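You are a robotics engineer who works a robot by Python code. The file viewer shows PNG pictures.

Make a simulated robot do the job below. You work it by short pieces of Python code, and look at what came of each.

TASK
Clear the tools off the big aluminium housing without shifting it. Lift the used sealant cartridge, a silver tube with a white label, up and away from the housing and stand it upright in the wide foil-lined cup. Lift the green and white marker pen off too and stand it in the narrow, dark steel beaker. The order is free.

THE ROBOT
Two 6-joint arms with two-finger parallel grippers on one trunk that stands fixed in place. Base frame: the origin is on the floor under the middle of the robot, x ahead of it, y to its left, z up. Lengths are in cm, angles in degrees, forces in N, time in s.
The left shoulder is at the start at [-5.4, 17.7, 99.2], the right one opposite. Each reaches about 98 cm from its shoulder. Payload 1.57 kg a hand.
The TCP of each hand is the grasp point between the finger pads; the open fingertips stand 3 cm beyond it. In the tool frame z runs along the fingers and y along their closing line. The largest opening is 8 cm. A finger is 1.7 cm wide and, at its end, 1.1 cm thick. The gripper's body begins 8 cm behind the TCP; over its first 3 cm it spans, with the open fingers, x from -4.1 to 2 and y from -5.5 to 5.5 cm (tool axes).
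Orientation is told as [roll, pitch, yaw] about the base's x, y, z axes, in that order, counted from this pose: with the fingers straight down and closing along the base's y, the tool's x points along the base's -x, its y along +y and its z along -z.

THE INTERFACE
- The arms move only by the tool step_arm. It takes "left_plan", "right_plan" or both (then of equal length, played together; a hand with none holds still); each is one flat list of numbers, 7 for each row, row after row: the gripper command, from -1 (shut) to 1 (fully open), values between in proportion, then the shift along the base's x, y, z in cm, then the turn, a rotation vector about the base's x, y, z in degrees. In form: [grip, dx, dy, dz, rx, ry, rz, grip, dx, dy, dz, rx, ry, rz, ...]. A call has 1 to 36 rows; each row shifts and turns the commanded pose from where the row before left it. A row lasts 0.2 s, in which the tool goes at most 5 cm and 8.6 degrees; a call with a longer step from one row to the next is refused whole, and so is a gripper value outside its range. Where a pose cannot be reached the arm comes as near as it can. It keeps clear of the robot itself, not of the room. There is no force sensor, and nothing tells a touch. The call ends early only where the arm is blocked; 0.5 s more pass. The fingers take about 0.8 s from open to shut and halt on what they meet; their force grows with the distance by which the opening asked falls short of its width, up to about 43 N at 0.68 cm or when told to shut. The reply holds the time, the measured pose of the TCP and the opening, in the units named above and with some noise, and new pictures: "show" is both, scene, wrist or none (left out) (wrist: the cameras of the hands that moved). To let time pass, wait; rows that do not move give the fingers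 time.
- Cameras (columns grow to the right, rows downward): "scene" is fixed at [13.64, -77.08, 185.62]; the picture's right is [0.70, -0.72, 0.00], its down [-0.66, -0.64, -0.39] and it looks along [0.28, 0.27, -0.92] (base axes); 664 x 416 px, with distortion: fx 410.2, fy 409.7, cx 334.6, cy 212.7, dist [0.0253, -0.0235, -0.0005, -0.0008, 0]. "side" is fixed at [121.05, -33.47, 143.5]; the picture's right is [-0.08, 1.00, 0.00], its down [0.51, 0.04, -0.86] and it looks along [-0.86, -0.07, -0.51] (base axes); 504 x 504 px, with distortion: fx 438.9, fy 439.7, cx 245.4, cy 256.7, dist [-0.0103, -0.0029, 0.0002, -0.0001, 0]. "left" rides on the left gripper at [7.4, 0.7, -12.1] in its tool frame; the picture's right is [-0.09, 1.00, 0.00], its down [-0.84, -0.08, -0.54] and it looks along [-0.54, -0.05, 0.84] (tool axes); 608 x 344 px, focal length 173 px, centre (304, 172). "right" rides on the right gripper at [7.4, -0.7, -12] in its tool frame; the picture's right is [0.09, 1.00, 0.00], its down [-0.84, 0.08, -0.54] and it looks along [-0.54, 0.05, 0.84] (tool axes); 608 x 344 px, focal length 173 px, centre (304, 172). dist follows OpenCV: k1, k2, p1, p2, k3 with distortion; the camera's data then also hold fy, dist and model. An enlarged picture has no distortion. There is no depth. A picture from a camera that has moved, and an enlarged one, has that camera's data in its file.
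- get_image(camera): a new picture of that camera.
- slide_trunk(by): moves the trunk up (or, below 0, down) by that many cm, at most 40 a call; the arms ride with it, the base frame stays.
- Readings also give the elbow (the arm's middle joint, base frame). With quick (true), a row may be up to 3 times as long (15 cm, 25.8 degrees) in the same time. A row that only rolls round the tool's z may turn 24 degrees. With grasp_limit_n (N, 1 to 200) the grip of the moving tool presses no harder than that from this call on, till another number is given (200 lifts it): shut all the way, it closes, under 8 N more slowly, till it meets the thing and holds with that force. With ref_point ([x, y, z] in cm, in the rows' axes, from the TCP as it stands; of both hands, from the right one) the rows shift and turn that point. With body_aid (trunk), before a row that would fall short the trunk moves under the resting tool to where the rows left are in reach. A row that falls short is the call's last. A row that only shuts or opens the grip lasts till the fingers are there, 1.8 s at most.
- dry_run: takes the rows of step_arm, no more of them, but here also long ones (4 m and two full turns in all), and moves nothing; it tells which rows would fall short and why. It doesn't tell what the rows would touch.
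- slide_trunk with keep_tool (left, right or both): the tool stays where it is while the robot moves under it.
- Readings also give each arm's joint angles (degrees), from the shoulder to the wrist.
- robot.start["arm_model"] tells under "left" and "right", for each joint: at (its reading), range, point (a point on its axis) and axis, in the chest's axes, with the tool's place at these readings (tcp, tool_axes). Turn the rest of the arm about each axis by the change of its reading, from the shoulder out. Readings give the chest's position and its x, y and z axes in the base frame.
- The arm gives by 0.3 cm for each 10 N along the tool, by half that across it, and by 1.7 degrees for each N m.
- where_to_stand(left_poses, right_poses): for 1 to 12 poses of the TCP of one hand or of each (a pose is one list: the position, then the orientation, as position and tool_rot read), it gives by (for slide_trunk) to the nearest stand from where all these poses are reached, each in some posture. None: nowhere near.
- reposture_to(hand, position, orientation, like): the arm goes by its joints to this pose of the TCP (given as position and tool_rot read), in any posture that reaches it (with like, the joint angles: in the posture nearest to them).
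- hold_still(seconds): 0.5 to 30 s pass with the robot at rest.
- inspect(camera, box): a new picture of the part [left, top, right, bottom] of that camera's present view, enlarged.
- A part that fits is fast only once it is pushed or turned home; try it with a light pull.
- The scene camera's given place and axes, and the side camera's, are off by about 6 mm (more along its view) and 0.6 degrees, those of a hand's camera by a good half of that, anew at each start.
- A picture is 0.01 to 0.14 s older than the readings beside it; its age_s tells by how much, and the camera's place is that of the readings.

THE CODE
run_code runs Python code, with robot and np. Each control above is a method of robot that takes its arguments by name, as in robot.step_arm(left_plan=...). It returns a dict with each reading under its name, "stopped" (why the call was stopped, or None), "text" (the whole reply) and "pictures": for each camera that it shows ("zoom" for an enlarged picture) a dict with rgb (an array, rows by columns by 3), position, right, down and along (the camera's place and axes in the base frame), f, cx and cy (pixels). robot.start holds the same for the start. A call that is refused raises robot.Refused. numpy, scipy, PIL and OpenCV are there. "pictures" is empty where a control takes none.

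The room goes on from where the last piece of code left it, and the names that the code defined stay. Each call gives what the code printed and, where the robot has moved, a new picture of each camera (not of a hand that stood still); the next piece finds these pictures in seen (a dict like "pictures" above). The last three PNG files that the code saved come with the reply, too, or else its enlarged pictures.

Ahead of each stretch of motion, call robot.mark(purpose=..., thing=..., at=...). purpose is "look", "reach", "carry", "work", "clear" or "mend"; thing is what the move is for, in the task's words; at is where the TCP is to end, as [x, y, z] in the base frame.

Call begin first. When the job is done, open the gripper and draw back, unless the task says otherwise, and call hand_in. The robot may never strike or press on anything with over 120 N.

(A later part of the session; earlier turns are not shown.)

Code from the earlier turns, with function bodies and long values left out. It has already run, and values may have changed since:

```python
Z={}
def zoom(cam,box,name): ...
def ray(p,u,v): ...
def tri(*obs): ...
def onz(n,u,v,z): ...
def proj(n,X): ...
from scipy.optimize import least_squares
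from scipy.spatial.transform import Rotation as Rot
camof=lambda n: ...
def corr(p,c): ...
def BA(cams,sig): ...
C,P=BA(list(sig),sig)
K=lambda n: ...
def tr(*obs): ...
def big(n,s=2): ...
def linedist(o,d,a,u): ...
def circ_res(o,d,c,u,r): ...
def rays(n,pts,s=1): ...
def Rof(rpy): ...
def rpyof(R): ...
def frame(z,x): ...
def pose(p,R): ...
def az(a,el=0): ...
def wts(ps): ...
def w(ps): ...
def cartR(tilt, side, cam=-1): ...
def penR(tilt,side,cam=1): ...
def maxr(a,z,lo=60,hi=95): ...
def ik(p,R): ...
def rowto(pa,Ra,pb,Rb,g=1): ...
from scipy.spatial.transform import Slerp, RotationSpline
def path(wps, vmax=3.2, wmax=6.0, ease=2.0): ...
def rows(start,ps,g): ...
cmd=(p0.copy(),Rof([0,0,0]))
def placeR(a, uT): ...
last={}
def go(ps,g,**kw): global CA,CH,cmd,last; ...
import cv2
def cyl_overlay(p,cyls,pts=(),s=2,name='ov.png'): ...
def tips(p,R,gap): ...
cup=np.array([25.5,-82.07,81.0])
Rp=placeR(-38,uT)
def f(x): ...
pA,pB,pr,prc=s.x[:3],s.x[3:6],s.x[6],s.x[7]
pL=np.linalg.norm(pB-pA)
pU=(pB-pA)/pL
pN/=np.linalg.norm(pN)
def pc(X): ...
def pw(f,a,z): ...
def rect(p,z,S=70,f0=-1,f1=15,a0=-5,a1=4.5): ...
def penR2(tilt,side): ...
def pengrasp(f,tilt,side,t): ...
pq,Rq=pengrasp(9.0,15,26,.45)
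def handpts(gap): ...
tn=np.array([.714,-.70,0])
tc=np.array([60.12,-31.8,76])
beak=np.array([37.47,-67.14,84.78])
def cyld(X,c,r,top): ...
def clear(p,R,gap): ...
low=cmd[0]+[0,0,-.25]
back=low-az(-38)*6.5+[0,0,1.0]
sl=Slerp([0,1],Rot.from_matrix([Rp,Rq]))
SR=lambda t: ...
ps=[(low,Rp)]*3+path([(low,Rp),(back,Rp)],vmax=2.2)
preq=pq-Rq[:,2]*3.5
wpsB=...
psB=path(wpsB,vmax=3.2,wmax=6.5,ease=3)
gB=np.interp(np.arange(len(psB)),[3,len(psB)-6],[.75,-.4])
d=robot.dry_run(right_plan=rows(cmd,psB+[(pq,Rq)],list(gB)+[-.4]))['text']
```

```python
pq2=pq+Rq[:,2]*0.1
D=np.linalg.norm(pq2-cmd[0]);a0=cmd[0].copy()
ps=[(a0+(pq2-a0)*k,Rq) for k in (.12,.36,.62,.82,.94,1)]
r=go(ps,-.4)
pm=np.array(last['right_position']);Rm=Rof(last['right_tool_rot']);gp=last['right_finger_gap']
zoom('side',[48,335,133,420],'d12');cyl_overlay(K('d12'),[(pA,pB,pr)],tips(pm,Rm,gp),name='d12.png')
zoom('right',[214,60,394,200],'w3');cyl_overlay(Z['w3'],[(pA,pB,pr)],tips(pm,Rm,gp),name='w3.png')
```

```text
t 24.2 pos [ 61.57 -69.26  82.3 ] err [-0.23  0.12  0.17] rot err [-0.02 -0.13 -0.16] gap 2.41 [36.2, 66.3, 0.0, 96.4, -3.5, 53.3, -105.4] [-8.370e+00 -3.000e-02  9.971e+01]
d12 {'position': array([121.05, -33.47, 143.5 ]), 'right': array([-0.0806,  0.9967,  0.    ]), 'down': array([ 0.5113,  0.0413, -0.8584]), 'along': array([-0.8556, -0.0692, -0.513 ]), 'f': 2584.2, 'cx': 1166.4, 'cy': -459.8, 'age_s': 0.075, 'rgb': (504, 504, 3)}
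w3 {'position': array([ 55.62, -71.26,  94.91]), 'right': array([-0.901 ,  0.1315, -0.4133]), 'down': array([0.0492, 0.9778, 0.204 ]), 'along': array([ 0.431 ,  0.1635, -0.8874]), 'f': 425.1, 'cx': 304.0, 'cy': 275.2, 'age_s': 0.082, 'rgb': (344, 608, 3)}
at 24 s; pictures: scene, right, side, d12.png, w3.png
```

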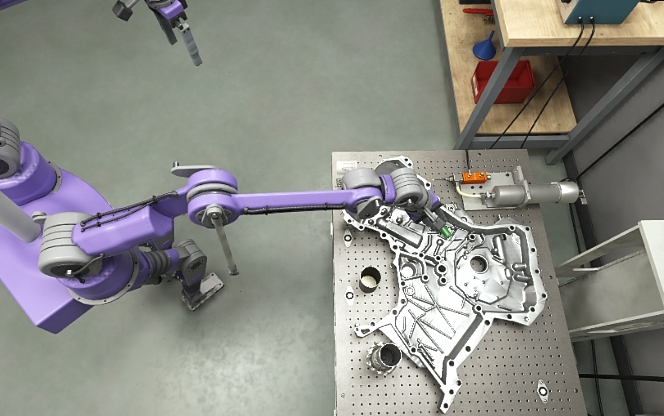

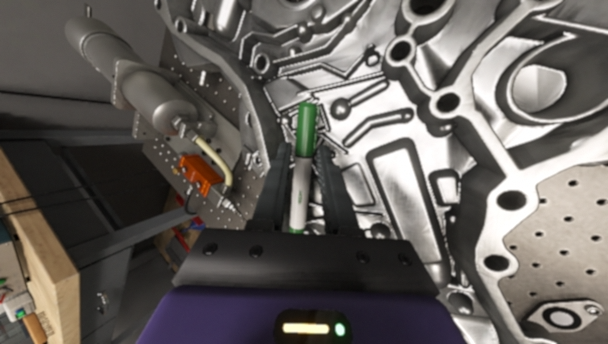

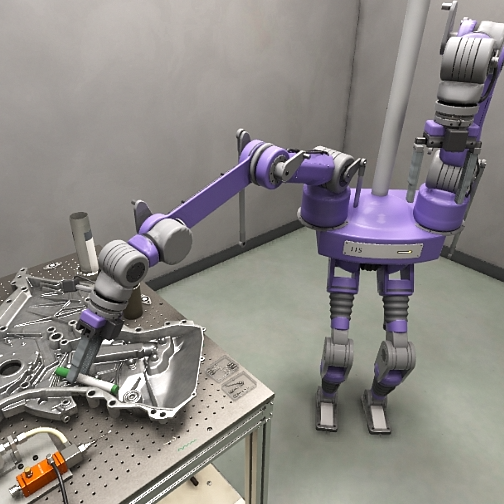

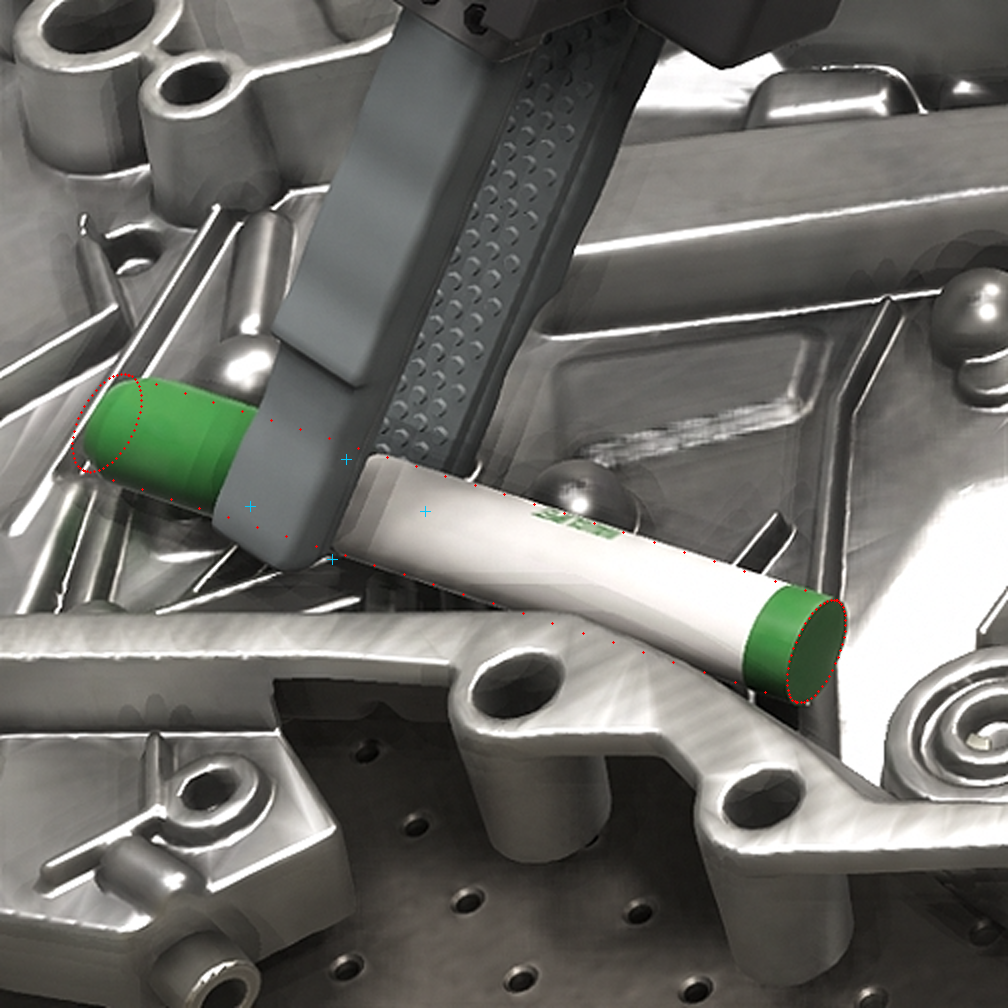

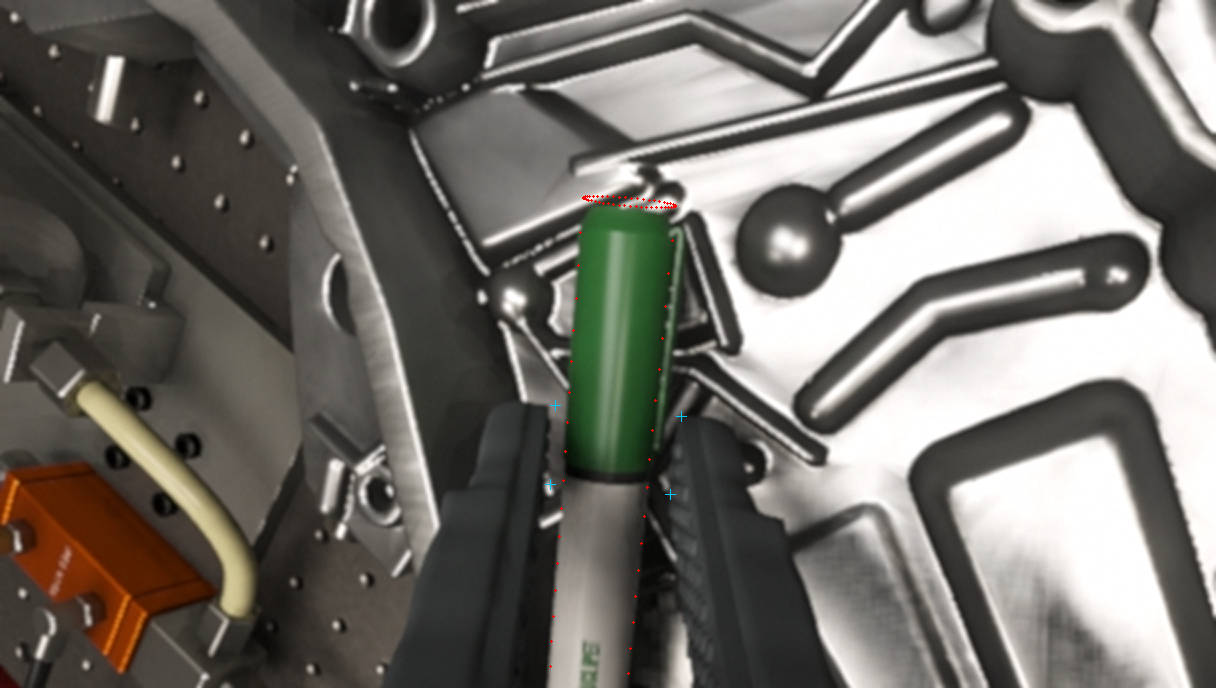

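```python
r=robot.hold_still(seconds=0.5)
print(r['text'])
pm=np.array(r['right_position']);Rm=Rof(r['right_tool_rot'])
print((pm-cmd[0]).round(2),(Rq.T@(pm-cmd[0])).round(2))
for sy in(1,-1):
  for sx in(1,-1):
    for o in(1.2,2.3):print(sx,sy,o,pc(pm+Rm@[sx*.85,sy*o,3]))
print('pen axis in tool',(Rm.T@(pB-pU*9-pm)).round(2))
```

```text
t: 24.7
left_position: [41.23, -2.83, 112.67]
left_tool_rot: [-0.1, 0.0, 0.1]
left_finger_gap: 7.98
left_joint angles: [-26.6, 9.0, 0.0, 75.8, -3.7, 82.7, 26.8]
left_elbow: [4.14, 15.38, 131.8]
right_position: [61.58, -69.27, 82.3]
right_tool_rot: [-27.1, 15.7, 68.3]
right_finger_gap: 2.4
right_joint angles: [36.2, 66.4, 0.0, 96.2, -3.5, 53.4, -105.4]
right_elbow: [22.02, -36.31, 109.17]
trunk travel left (down, up): [-27.5, 5.3]
chest position: [-8.38, -0.03, 99.7]
chest axes: [[0.99, -0.0001, -0.1412], [0.0, 1.0, -0.0007], [0.1412, 0.0007, 0.99]]
[-0.22  0.11  0.17] [ 0.03  0.14 -0.26]
1 1 1.2 from tail 9.92 across -1.18 z 79.43
1 1 2.3 from tail 9.92 across -2.17 z 78.95
-1 1 1.2 from tail 8.28 across -0.98 z 78.97
-1 1 2.3 from tail 8.28 across -1.97 z 78.49
1 -1 1.2 from tail 9.93 across 0.97 z 80.49
1 -1 2.3 from tail 9.93 across 1.96 z 80.97
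-1 -1 1.2 from tail 8.29 across 1.17 z 80.03
-1 -1 2.3 from tail 8.29 across 2.16 z 80.51
pen axis in tool [-0.03 -0.14  2.71]
at 25 s; pictures: scene, side
```

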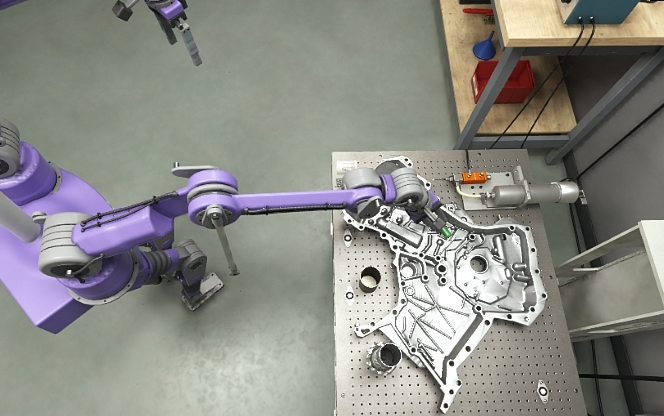

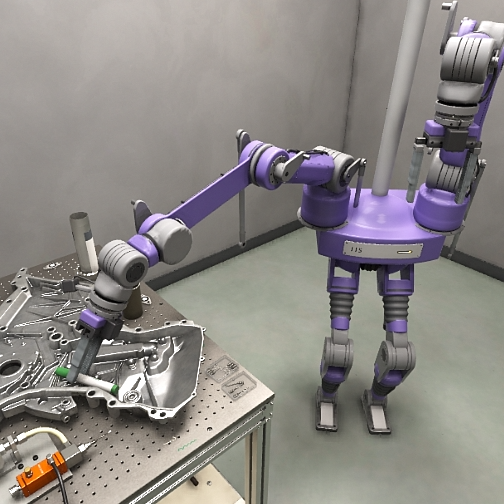

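```python
pq3=cmd[0]-Rq[:,2]*0.13
r=go([(pq3,Rq),(pq3,Rq)],[-.4,-1],grasp_limit_n=12)
pm=np.array(last['right_position']);Rm=Rof(last['right_tool_rot']);gp=last['right_finger_gap']
print('pen axis in tool',(Rm.T@(pB-pU*9-pm)).round(2))
zoom('side',[48,335,133,420],'d13');cyl_overlay(K('d13'),[(pA,pB,pr)],tips(pm,Rm,gp),name='d13.png')
zoom('right',[214,60,394,200],'w4');cyl_overlay(Z['w4'],[(pA,pB,pr)],tips(pm,Rm,gp),name='w4.png')
```

```text
t 25.6 pos [ 61.7  -69.34  82.3 ] err [-0.05 -0.01  0.06] rot err [ 0.11 -0.08  0.11] gap 1.9 [36.3, 66.5, 0.0, 96.3, -3.2, 53.3, -105.8] [-8.34e+00 -8.00e-02  9.97e+01]
pen axis in tool [-0.04 -0.01  2.65]
d13 {'position': array([121.05, -33.47, 143.5 ]), 'right': array([-0.0806,  0.9967,  0.    ]), 'down': array([ 0.5113,  0.0413, -0.8584]), 'along': array([-0.8556, -0.0692, -0.513 ]), 'f': 2584.2, 'cx': 1166.4, 'cy': -459.8, 'age_s': 0.077, 'rgb': (504, 504, 3)}
w4 {'position': array([ 55.77, -71.37,  94.89]), 'right': array([-0.9016,  0.129 , -0.4129]), 'down': array([0.0459, 0.9776, 0.2051]), 'along': array([ 0.4301,  0.1659, -0.8873]), 'f': 425.1, 'cx': 304.0, 'cy': 275.2, 'age_s': 0.083, 'rgb': (344, 608, 3)}
at 26 s; pictures: scene, right, side, d13.png, w4.png
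```

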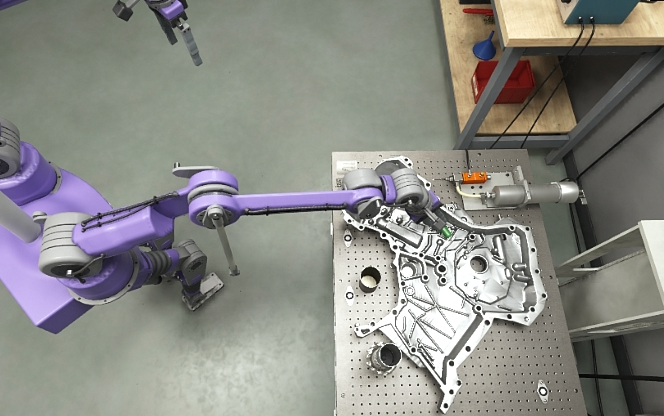

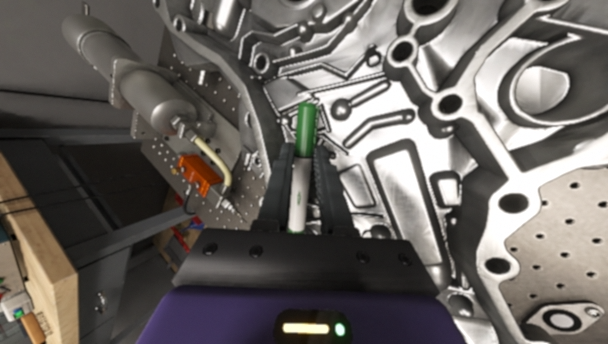

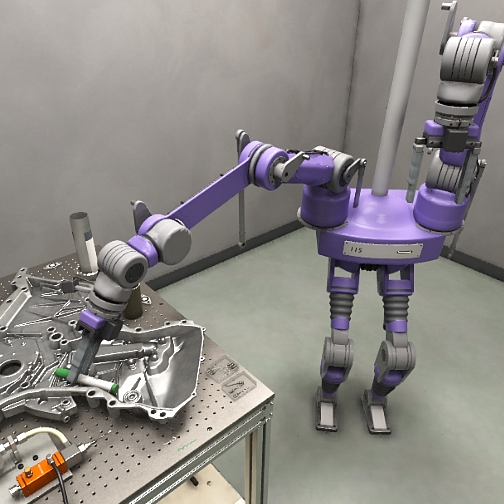

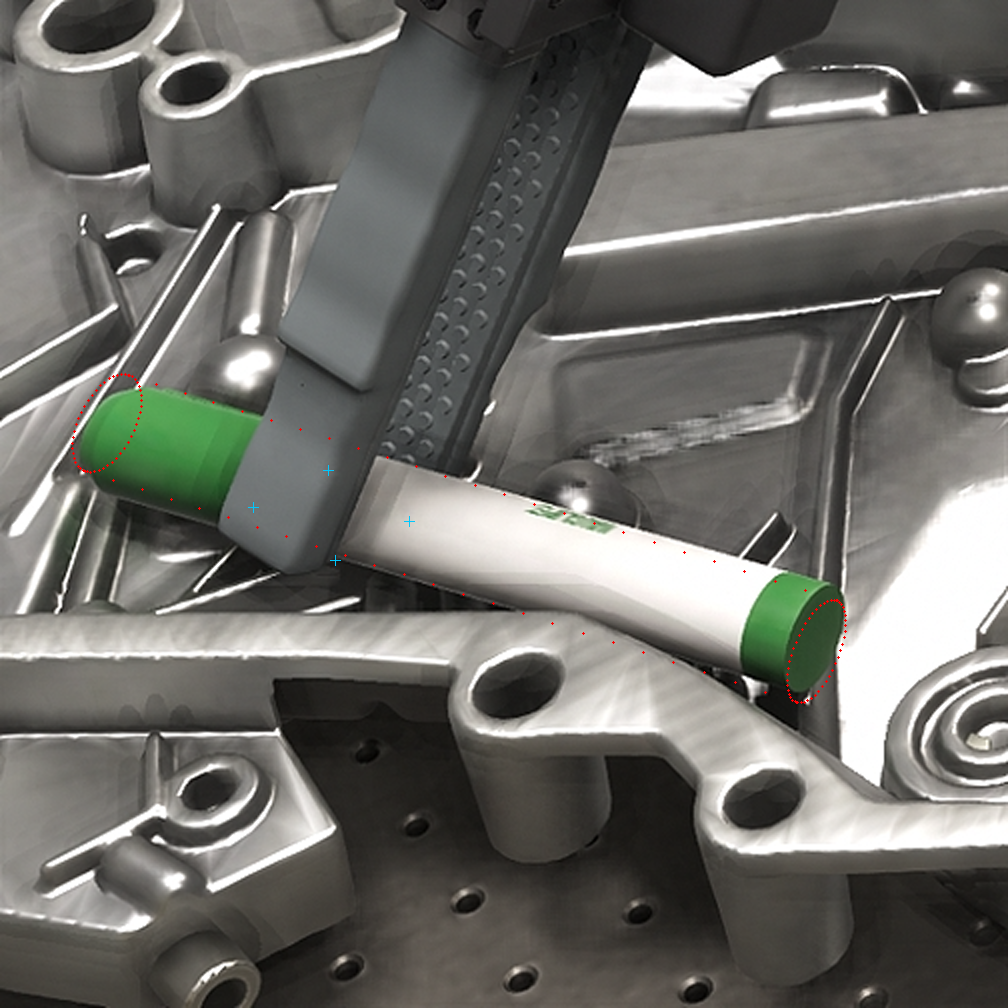

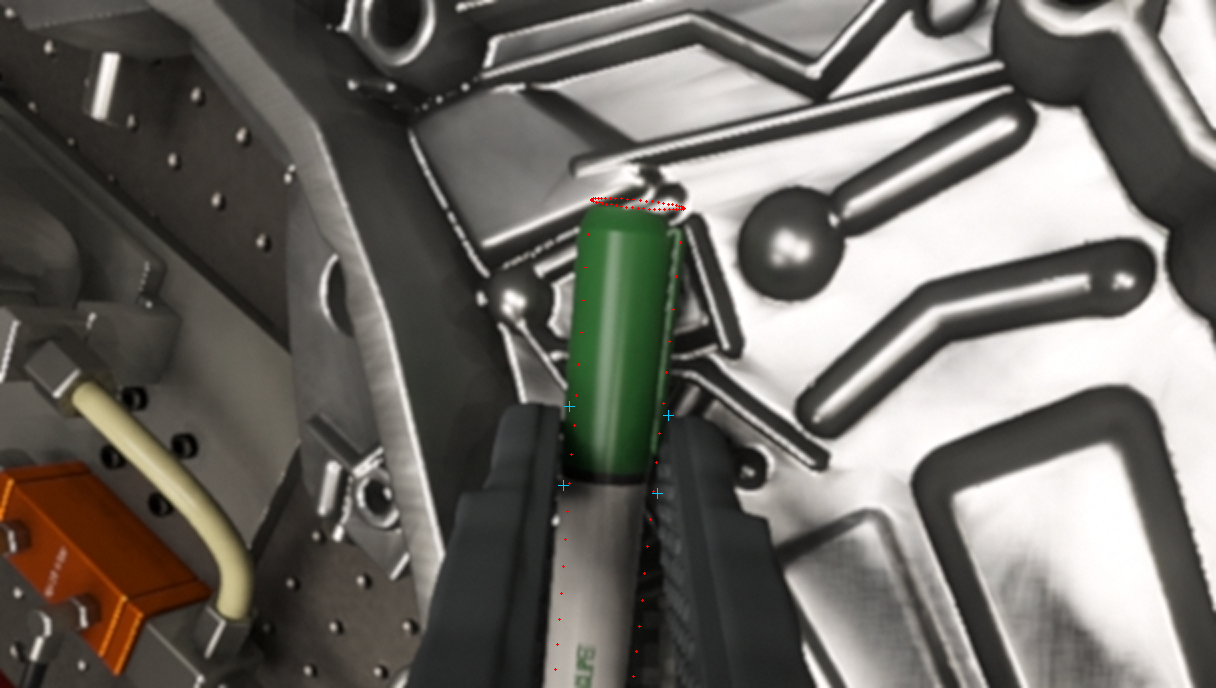

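```python
robot.mark(purpose='carry',thing='marker pen',at=[37.3,-65.5,86.0])
up=cmd[0]+np.array([-1.6,0.8,6.0])
ps=path([cmd,(up,Rq)],vmax=1.8,ease=2)
r=go(ps,-1)
pm=np.array(last['right_position']);Rm=Rof(last['right_tool_rot']);gp=last['right_finger_gap']
gT=np.array([-0.04,-0.08,2.65]);vT=Rq.T@(-pU)
tailT=gT-9*vT;capT=gT+(pL-9)*vT
zoom('side',[40,305,135,400],'d14');cyl_overlay(K('d14'),[(pm+Rm@tailT,pm+Rm@capT,pr)],tips(pm,Rm,gp),name='d14.png')
zoom('scene',[350,258,392,300],'s14')
cyl_overlay(K('s14'),[(beak,beak*[1,1,0]+[0,0,76.3],2.55)],name='s14.png')
```

```text
t 27.8 pos [ 60.01 -68.5   88.24] err [-0.14  0.03  0.  ] rot err [ 0.14  0.01 -0.01] gap 0.52 [36.9, 57.5, 0.0, 94.4, -2.7, 53.4, -106.6] [-8.420e+00 -1.000e-02  9.968e+01]
d14 {'position': array([121.05, -33.47, 143.5 ]), 'right': array([-0.0806,  0.9967,  0.    ]), 'down': array([ 0.5113,  0.0413, -0.8584]), 'along': array([-0.8556, -0.0692, -0.513 ]), 'f': 2312.5, 'cx': 1085.8, 'cy': -253.2, 'age_s': 0.062, 'rgb': (504, 504, 3)}
s14 {'position': array([ 13.64, -77.08, 185.62]), 'right': array([ 0.6984, -0.7157,  0.    ]), 'down': array([-0.6603, -0.6444, -0.3856]), 'along': array([ 0.276 ,  0.2693, -0.9227]), 'f': 4054.0, 'cx': -27.9, 'cy': -448.1, 'age_s': 0.069, 'rgb': (415, 664, 3)}
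at 28 s; pictures: scene, right, side, d14.png, s14.png
```

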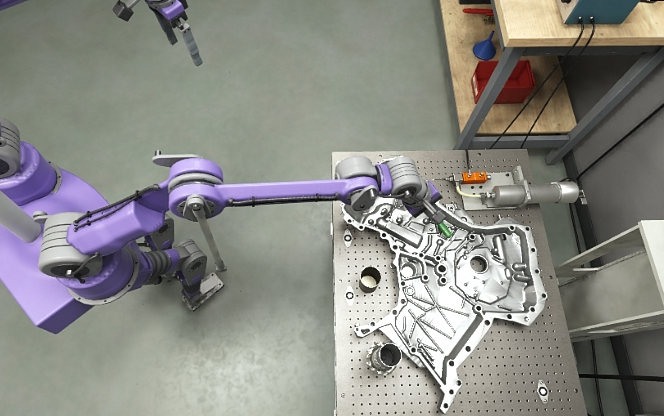

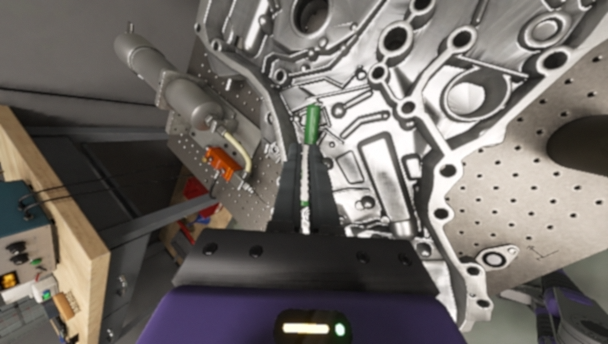

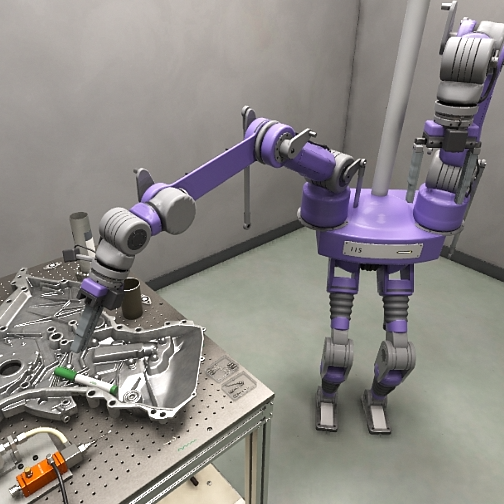

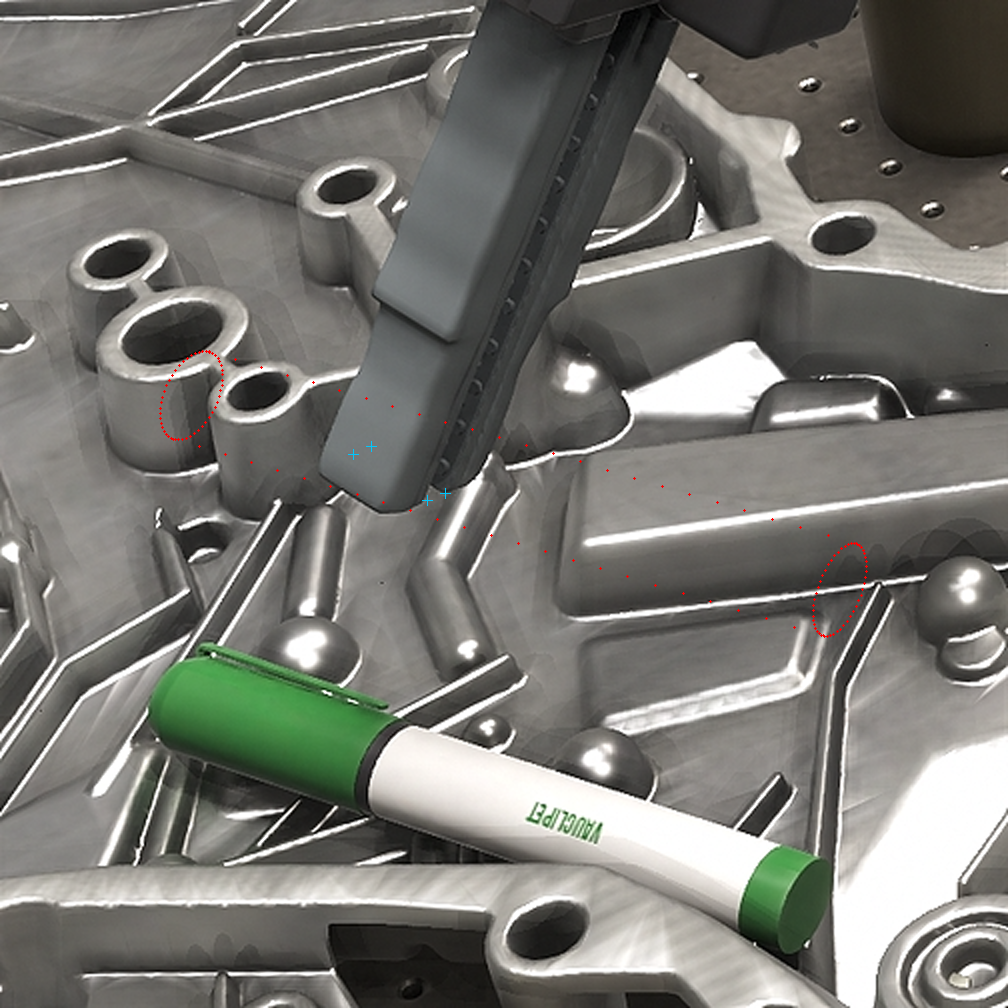

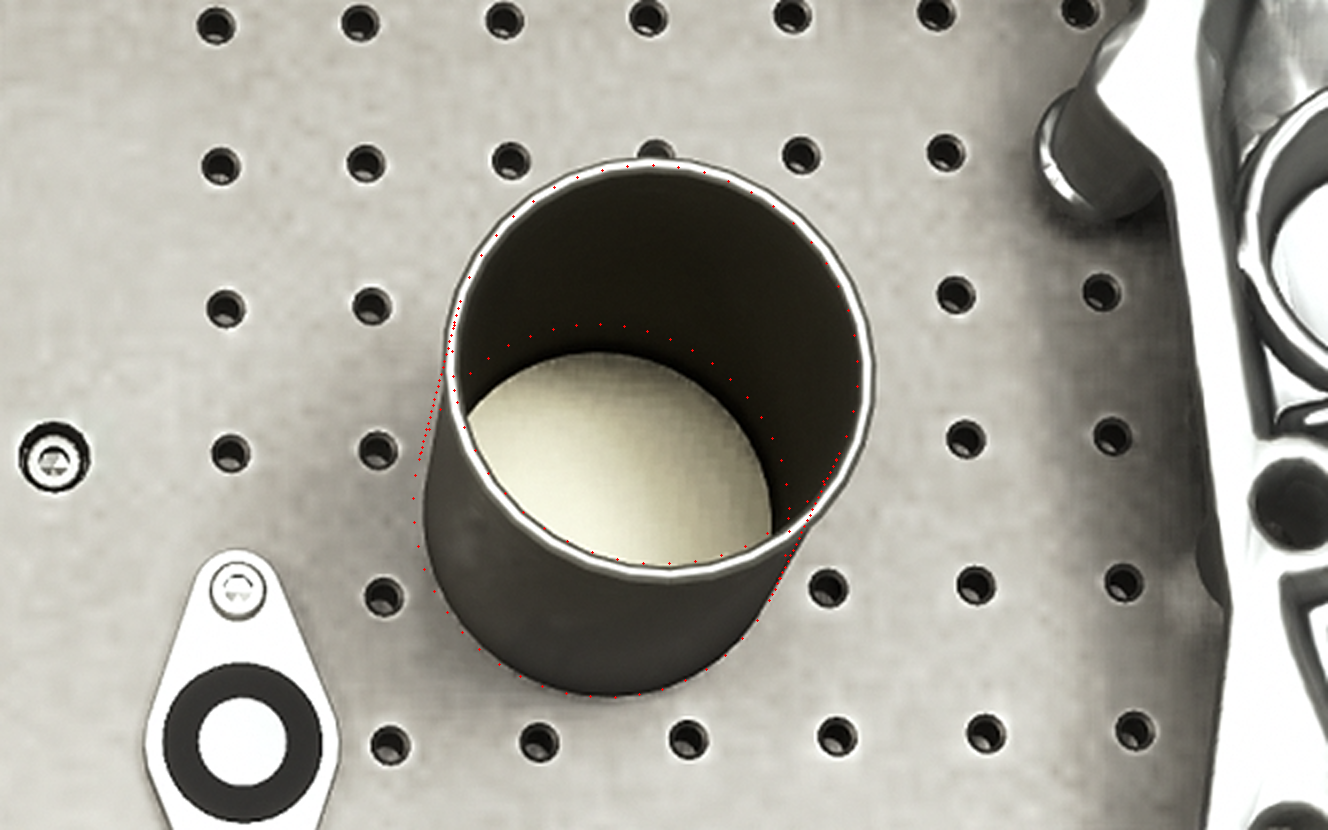

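```python
zoom('side',[48,345,133,420],'d15');cyl_overlay(K('d15'),[(pA,pB,pr)],[P['H']],name='d15.png')
zoom('right',[244,80,374,220],'w5');cyl_overlay(Z['w5'],[(pA,pB,pr)],[P['H']],name='w5.png',s=2)
zoom('scene',[400,183,465,243],'s15');cyl_overlay(K('s15'),[(pA,pB,pr)],[P['H']],name='s15.png')
def shift(a,b,box):
    g=lambda p:cv2.cvtColor(p['rgb'],cv2.COLOR_RGB2GRAY).astype(np.float32)[box[1]:box[3],box[0]:box[2]]
    return np.round(cv2.phaseCorrelate(g(a),g(b))[0],2)
print('housing shift px',shift(Z['d9'],Z['d15'],(0,290,504,504)),shift(Z['d9'],Z['d15'],(250,0,504,150)))
```

```text
d15 {'position': array([121.05, -33.47, 143.5 ]), 'right': array([-0.0806,  0.9967,  0.    ]), 'down': array([ 0.5113,  0.0413, -0.8584]), 'along': array([-0.8556, -0.0692, -0.513 ]), 'f': 2584.2, 'cx': 1166.4, 'cy': -489.2, 'age_s': 0.062, 'rgb': (504, 504, 3)}
w5 {'position': array([ 54.23, -70.53, 100.8 ]), 'right': array([-0.9023,  0.1263, -0.4122]), 'down': array([0.0433, 0.9778, 0.2048]), 'along': array([ 0.4289,  0.1669, -0.8878]), 'f': 425.1, 'cx': 291.7, 'cy': 226.1, 'age_s': 0.068, 'rgb': (344, 608, 3)}
s15 {'position': array([ 13.64, -77.08, 185.62]), 'right': array([ 0.6984, -0.7157,  0.    ]), 'down': array([-0.6603, -0.6444, -0.3856]), 'along': array([ 0.276 ,  0.2693, -0.9227]), 'f': 2836.7, 'cx': -344.5, 'cy': 205.2, 'age_s': 0.069, 'rgb': (415, 664, 3)}
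housing shift px [0.02 0.04] [-0.04 -0.06]
at 28 s; pictures: d15.png, w5.png, s15.png
```

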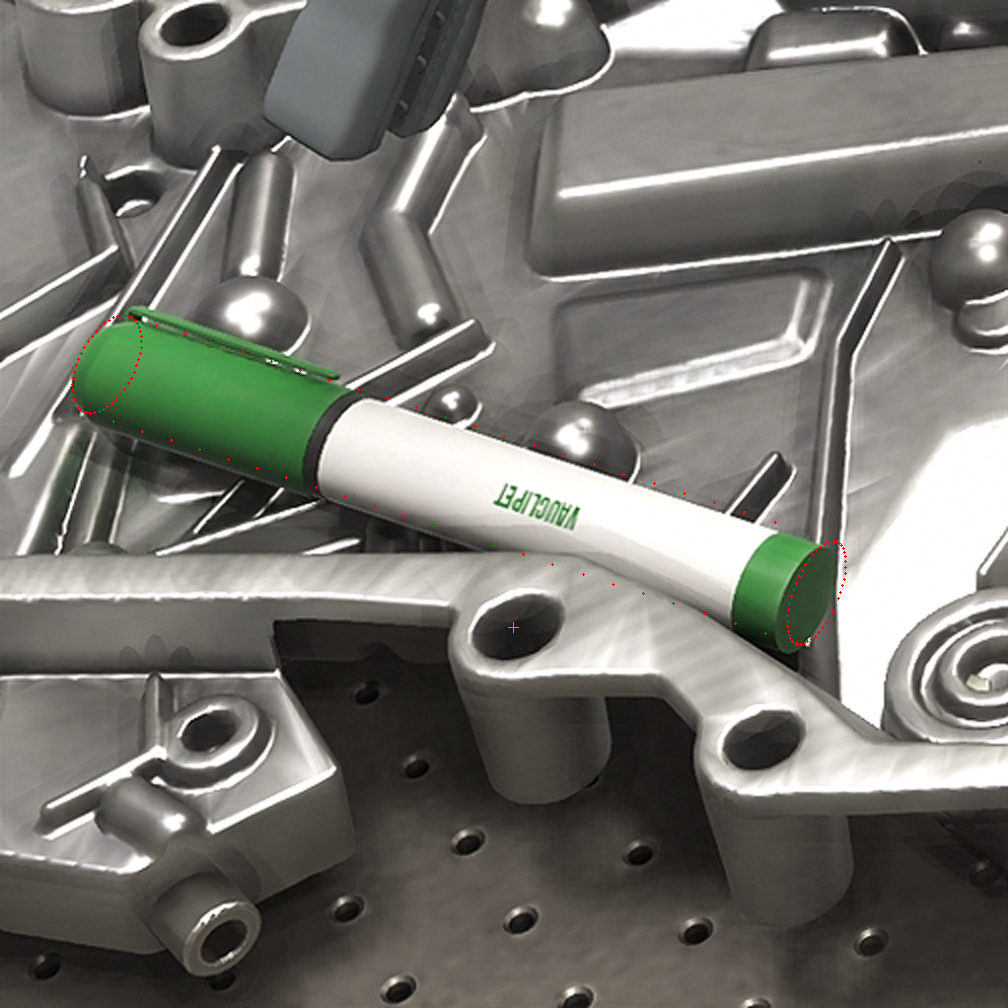

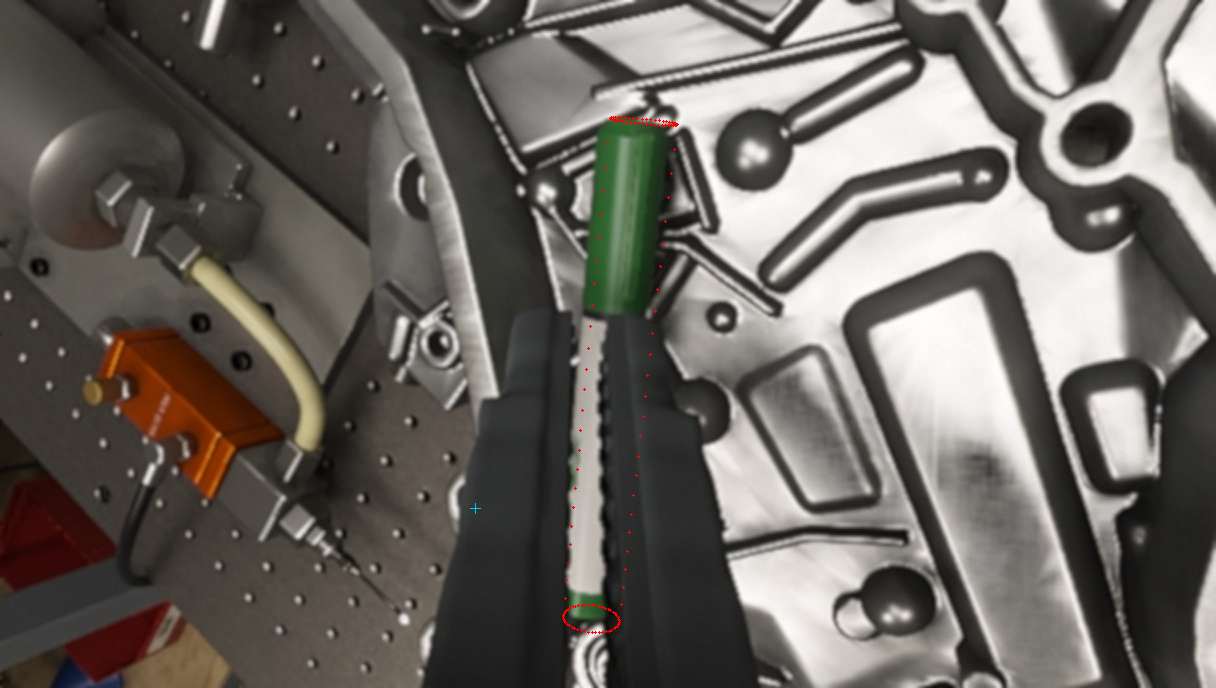

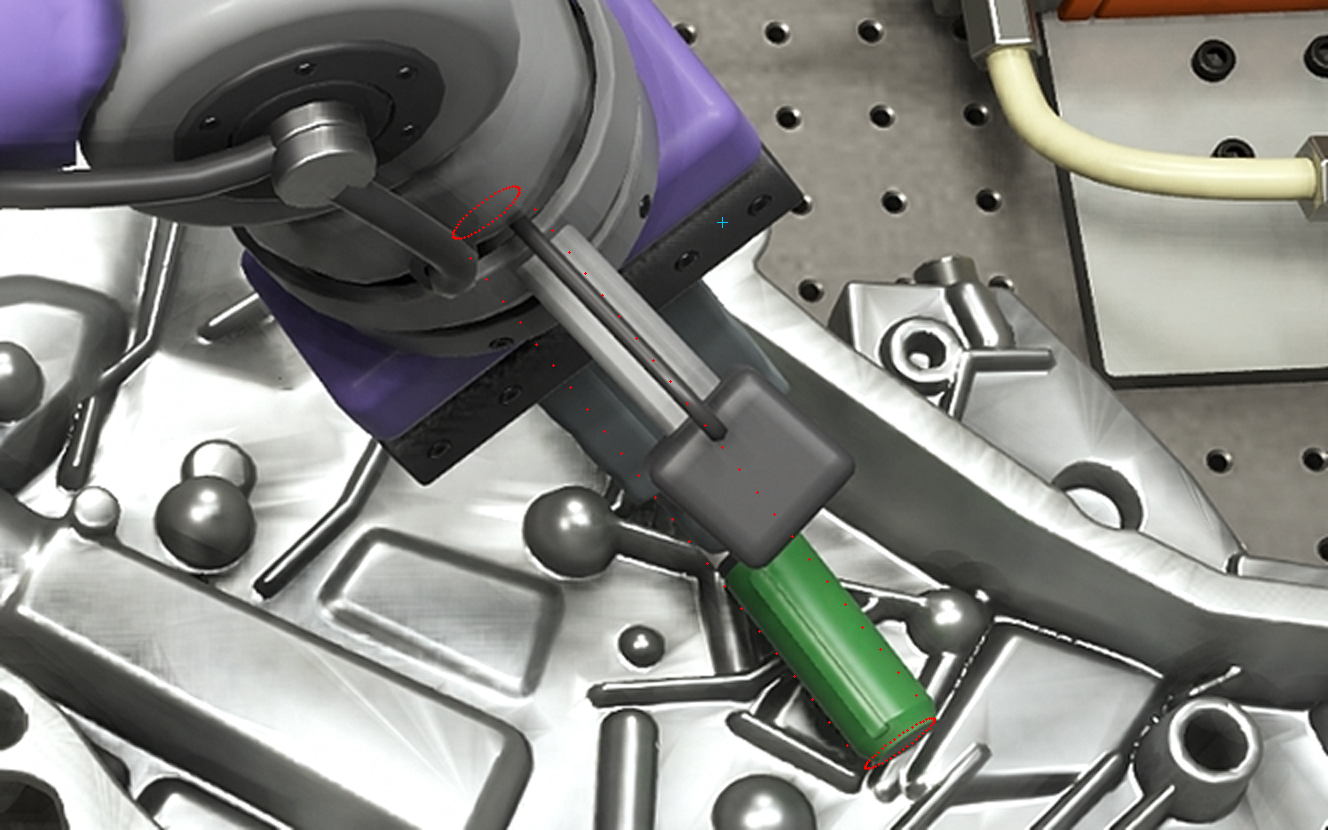

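```python
silb=rays('d15',[(362,400),(770,535),(323,500),(733,620),(560,463)],2)
silc=rays('d15',[(345,388),(105,423),(305,492)],2)+rays('s15',[(728,592),(840,735),(803,537),(922,688)],2)
silc+=[ray(Z['w5'],(u+.5)/2-.5,(v+.5)/2-.5) for u,v in[(597,145),(584,305),(668,148),(648,310)]]
tl=rays('d15',[(824,545),(787,652),(777,618),(837,575)],2)
def f(x):
    a,b=x[:3],x[3:6];u=(b-a)/np.linalg.norm(b-a)
    return [linedist(o,d,a,u)-.82 for o,d in silb]+[linedist(o,d,a,u)-.88 for o,d in silc]+[circ_res(o,d,b,u,.82) for o,d in tl]+[np.linalg.norm(b-a)-13.55,(b[2]-79.67)*.3]
s=least_squares(f,list(pA)+list(pB),diff_step=1e-4);print(s.x.round(2),np.round(s.fun,2))
print('cap',pc(s.x[:3]),'tail',pc(s.x[3:]))
pA0,pB0=pA.copy(),pB.copy()
nA,nB=s.x[:3],s.x[3:6];nU=(nB-nA)/np.linalg.norm(nB-nA);nN=np.cross(nU,[0,0,1.]);nN/=np.linalg.norm(nN)
def pengrasp2(f,tilt,side,t):
    dn=np.cross(nU,nN); dn=dn if dn[2]<0 else -dn
    z0=dn*np.cos(np.radians(side))+nN*np.sin(np.radians(side))
    R=frame(z0*np.cos(np.radians(tilt))-nU*np.sin(np.radians(tilt)),-nU)
    return nB-nU*f-R[:,2]*(3-t),R
for f_,tilt,side in[(8.7,0,25),(8.7,5,23),(8.7,10,21),(8.2,5,22),(8.2,10,20)]:
    p,R=pengrasp2(f_,tilt,side,.7);print(f_,tilt,side,p.round(2),ik(p-[3.1,0,0],R),robot.dry_run(right_plan=rowto(*cmd,p,R,-.4))['text'][:230])
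    for sx in(1,-1):
        print('   ',[pc(p+R@[sx*.85,o,3]) for o in(1.1,2.2)],pc(p+R@[sx*.85,-2.2,3]))
```

```text
[ 61.57 -74.84  80.26  65.02 -61.75  79.65] [-0.05 -0.09  0.05 -0.17 -0.04 -0.02 -0.08 -0.04  0.08  0.07 -0.03 -0.03
  0.04  0.01 -0.07 -0.1   0.02  0.04  0.01  0.02  0.   -0.01]
cap from tail 13.63 across 0.13 z 80.26 tail from tail 0.08 across 0.15 z 79.65
8.7 0 25 [ 61.89 -69.82  82.12] (array([  41.9,   67.3,   94.7,   15.9,   60.8, -121.2]), np.float64(74.1)) right hand would fall short: row 1 (row 1: the arm is stretched; short by 0.4 cm and 1.0 degrees; the last pose is in reach with the trunk moved by 5.0 cm; with body_aid the robot looks for a place from which the rows are in reach
    ['from tail 9.63 across -0.57 z 78.98', 'from tail 9.64 across -1.56 z 78.51'] from tail 9.63 across 2.42 z 80.37
    ['from tail 7.93 across -0.56 z 78.90', 'from tail 7.94 across -1.56 z 78.44'] from tail 7.93 across 2.43 z 80.30
8.7 5 23 [ 62.01 -69.64  82.14] (array([  40.1,   66.4,   95. ,    8.8,   59.8, -116.3]), np.float64(74.0)) right hand would fall short: row 1 (row 1: the arm is stretched; short by 0.3 cm and 0.0 degrees; the last pose is in reach with the trunk moved by 5.0 cm; with body_aid the robot looks for a place from which the rows are in reach
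    ['from tail 9.69 across -0.63 z 79.08', 'from tail 9.69 across -1.65 z 78.65'] from tail 9.69 across 2.40 z 80.37
    ['from tail 8.00 across -0.57 z 78.86', 'from tail 8.00 across -1.59 z 78.44'] from tail 8.00 across 2.46 z 80.15
8.7 10 21 [ 62.15 -69.47  82.13] (array([  38.4,   66.1,   95.1,    1.5,   59.4, -111.3]), np.float64(73.9)) right hand would fall short: row 1 (row 1: the arm is stretched; short by 0.3 cm and 0.0 degrees; the last pose is in reach with the trunk moved by 5.0 cm; with body_aid the robot looks for a place from which the rows are in reach
    ['from tail 9.74 across -0.70 z 79.18', 'from tail 9.74 across -1.73 z 78.79'] from tail 9.74 across 2.38 z 80.36
    ['from tail 8.07 across -0.59 z 78.83', 'from tail 8.07 across -1.62 z 78.44'] from tail 8.07 across 2.49 z 80.01
8.2 5 22 [ 62.18 -69.17  82.13] (array([  39.7,   66.7,   94.3,    8. ,   60.6, -115.5]), np.float64(74.1)) right hand would fall short: row 1 (row 1: the arm is stretched; short by 0.6 cm and 1.0 degrees; the last pose is in reach with the trunk moved by 5.0 cm; with body_aid the robot looks for a place from which the rows are in reach
    ['from tail 9.19 across -0.65 z 79.07', 'from tail 9.19 across -1.67 z 78.66'] from tail 9.19 across 2.41 z 80.30
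    ['from tail 7.50 across -0.59 z 78.86', 'from tail 7.50 across -1.61 z 78.44'] from tail 7.50 across 2.47 z 80.09
8.2 10 20 [ 62.31 -69.    82.12] (array([  37.9,   66.5,   94.3,    0.8,   60.4, -110.7]), np.float64(74.1)) right hand would fall short: row 1 (row 1: the arm is stretched; short by 0.6 cm and 1.0 degrees; the last pose is in reach with the trunk moved by 5.0 cm; with body_aid the robot looks for a place from which the rows are in reach
    ['from tail 9.24 across -0.71 z 79.17', 'from tail 9.24 across -1.75 z 78.80'] from tail 9.24 across 2.39 z 80.30
    ['from tail 7.57 across -0.61 z 78.82', 'from tail 7.57 across -1.64 z 78.45'] from tail 7.57 across 2.49 z 79.95
at 28 s; pictures: scene, side
```

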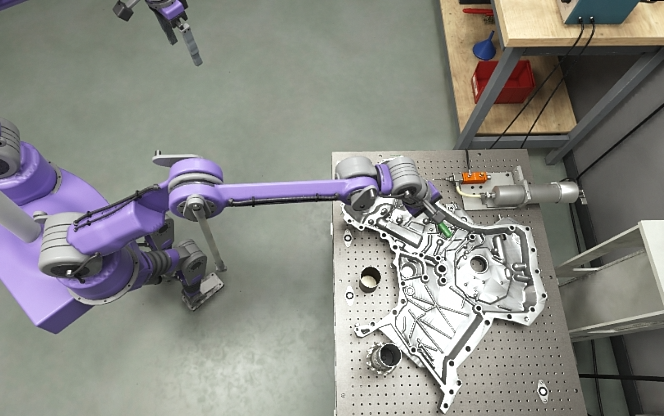

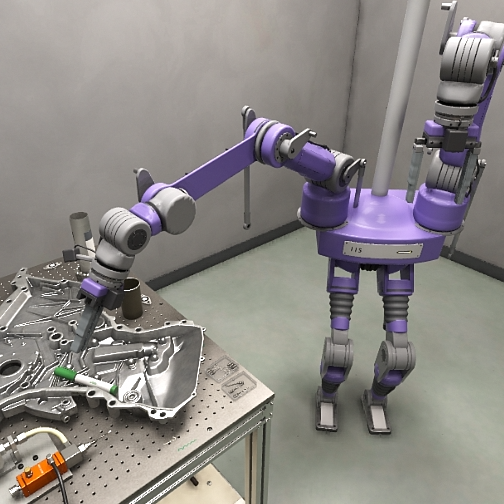

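```python
robot.mark(purpose='mend',thing='marker pen',at=[62.0,-69.6,82.1])
r=robot.slide_trunk(by=5.2,keep_tool='right')
print(r['text'])
last=r
CH=np.array(r['chest position']);CA=np.array(r['chest axes']).T
pm=np.array(r['right_position']);Rm=Rof(r['right_tool_rot'])
print((pm-cmd[0]).round(2),ik(pm,Rm))
for f_,tilt,side in[(8.8,0,25),(8.8,0,23),(8.8,5,23),(8.8,5,21),(8.8,10,21),(8.8,10,19)]:
    p,R=pengrasp2(f_,tilt,side,.7);print(f_,tilt,side,p.round(2),ik(p,R),robot.dry_run(right_plan=rowto(pm,Rm,p,R,-.4))['text'][:130])
```

```text
t: 29.3
left_position: [41.04, -3.07, 118.0]
left_tool_rot: [0.0, -0.2, 0.0]
left_finger_gap: 7.98
left_joint angles: [-27.0, 6.8, 0.0, 82.7, -1.9, 86.3, 27.1]
left_elbow: [4.0, 15.93, 138.17]
right_position: [59.94, -68.63, 88.2]
right_tool_rot: [-27.1, 15.6, 68.6]
right_finger_gap: 0.02
right_joint angles: [37.9, 59.0, 0.0, 111.4, -4.4, 56.6, -108.2]
right_elbow: [22.14, -35.72, 120.56]
trunk travel left (down, up): [-32.7, 0.1]
chest position: [-5.15, 0.03, 104.88]
chest axes: [[0.9976, 0.0, -0.0688], [0.0, 1.0, 0.0001], [0.0688, -0.0001, 0.9976]]
[-0.21 -0.1  -0.04] (array([  38. ,   59.1,  111.2,   -4.4,   56.6, -108.2]), np.float64(69.3))
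8.8 0 25 [ 61.86 -69.92  82.13] (array([  41.6,   75.1,  103.9,   12.5,   63.8, -120. ]), np.float64(73.9)) every row is in reach
8.8 0 23 [ 61.93 -69.93  82.16] (array([  41.3,   77.2,  100.9,   11.3,   65.5, -119.2]), np.float64(74.6)) every row is in reach
8.8 5 23 [ 61.99 -69.74  82.14] (array([  39.8,   74.2,  104.4,    5.7,   63. , -115.4]), np.float64(73.7)) every row is in reach
8.8 5 21 [ 62.06 -69.76  82.17] (array([  39.6,   76.3,  101.5,    4.6,   64.7, -114.9]), np.float64(74.4)) every row is in reach
8.8 10 21 [ 62.12 -69.57  82.14] (array([  38. ,   74. ,  104.6,   -1.3,   62.8, -110.9]), np.float64(73.7)) every row is in reach
8.8 10 19 [ 62.19 -69.59  82.16] (array([  37.8,   76.1,  101.6,   -2.2,   64.6, -110.7]), np.float64(74.4)) every row is in reach
at 29 s; pictures: scene, right, left, side
```

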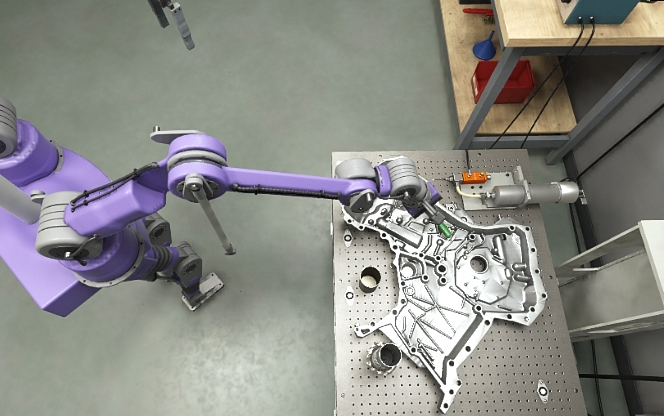

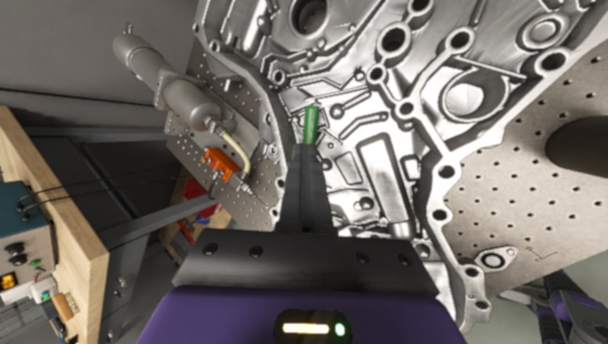

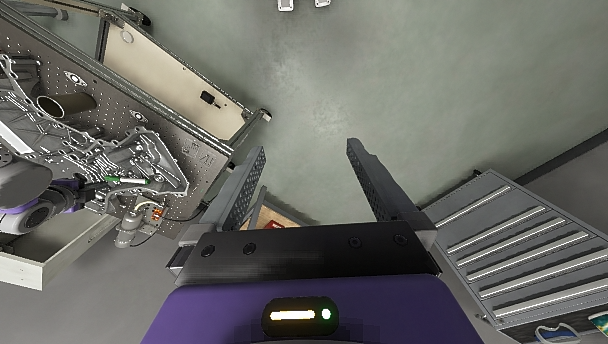

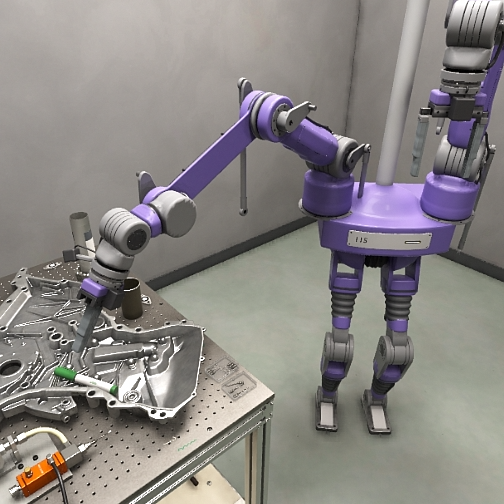

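```python
pq,Rq=pengrasp2(8.8,5,21,.72)
cmd=(pm.copy(),Rm.copy())
robot.mark(purpose='mend',thing='marker pen',at=[float(v) for v in pq])
preq=pq-Rq[:,2]*2.2
ps=path([cmd,(preq,Rq)],vmax=1.3,wmax=3,ease=2)
gO=2.25/4-1
r=go(ps,gO)
pm=np.array(last['right_position']);Rm=Rof(last['right_tool_rot']);gp=last['right_finger_gap']
print('pen axis in tool',(Rm.T@(nB-nU*8.8-pm)).round(2))
zoom('side',[48,335,133,420],'d16');cyl_overlay(K('d16'),[(nA,nB,pr)],tips(pm,Rm,gp),name='d16.png')
zoom('right',[244,80,364,200],'w6');cyl_overlay(Z['w6'],[(nA,nB,pr)],tips(pm,Rm,gp),name='w6.png')
```

```text
t 30.8 pos [ 61.67 -69.17  84.28] err [0.29 0.12 0.09] rot err [-0.07 -0.34 -0.26] gap 2.22 [39.6, 71.2, 0.0, 103.4, 4.6, 64.5, -114.7] [-4.9300e+00  2.0000e-02  1.0489e+02]
pen axis in tool [0.18 0.29 4.5 ]
d16 {'position': array([121.05, -33.47, 143.5 ]), 'right': array([-0.0806,  0.9967,  0.    ]), 'down': array([ 0.5113,  0.0413, -0.8584]), 'along': array([-0.8556, -0.0692, -0.513 ]), 'f': 2584.2, 'cx': 1166.4, 'cy': -459.8, 'age_s': 0.081, 'rgb': (504, 504, 3)}
w6 {'position': array([ 56.46, -73.71,  96.51]), 'right': array([-0.9274,  0.1372, -0.348 ]), 'down': array([-2.000e-04,  9.301e-01,  3.672e-01]), 'along': array([ 0.3741,  0.3407, -0.8626]), 'f': 495.9, 'cx': 304.0, 'cy': 263.7, 'age_s': 0.087, 'rgb': (344, 608, 3)}
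at 31 s; pictures: scene, right, side, d16.png, w6.png
```

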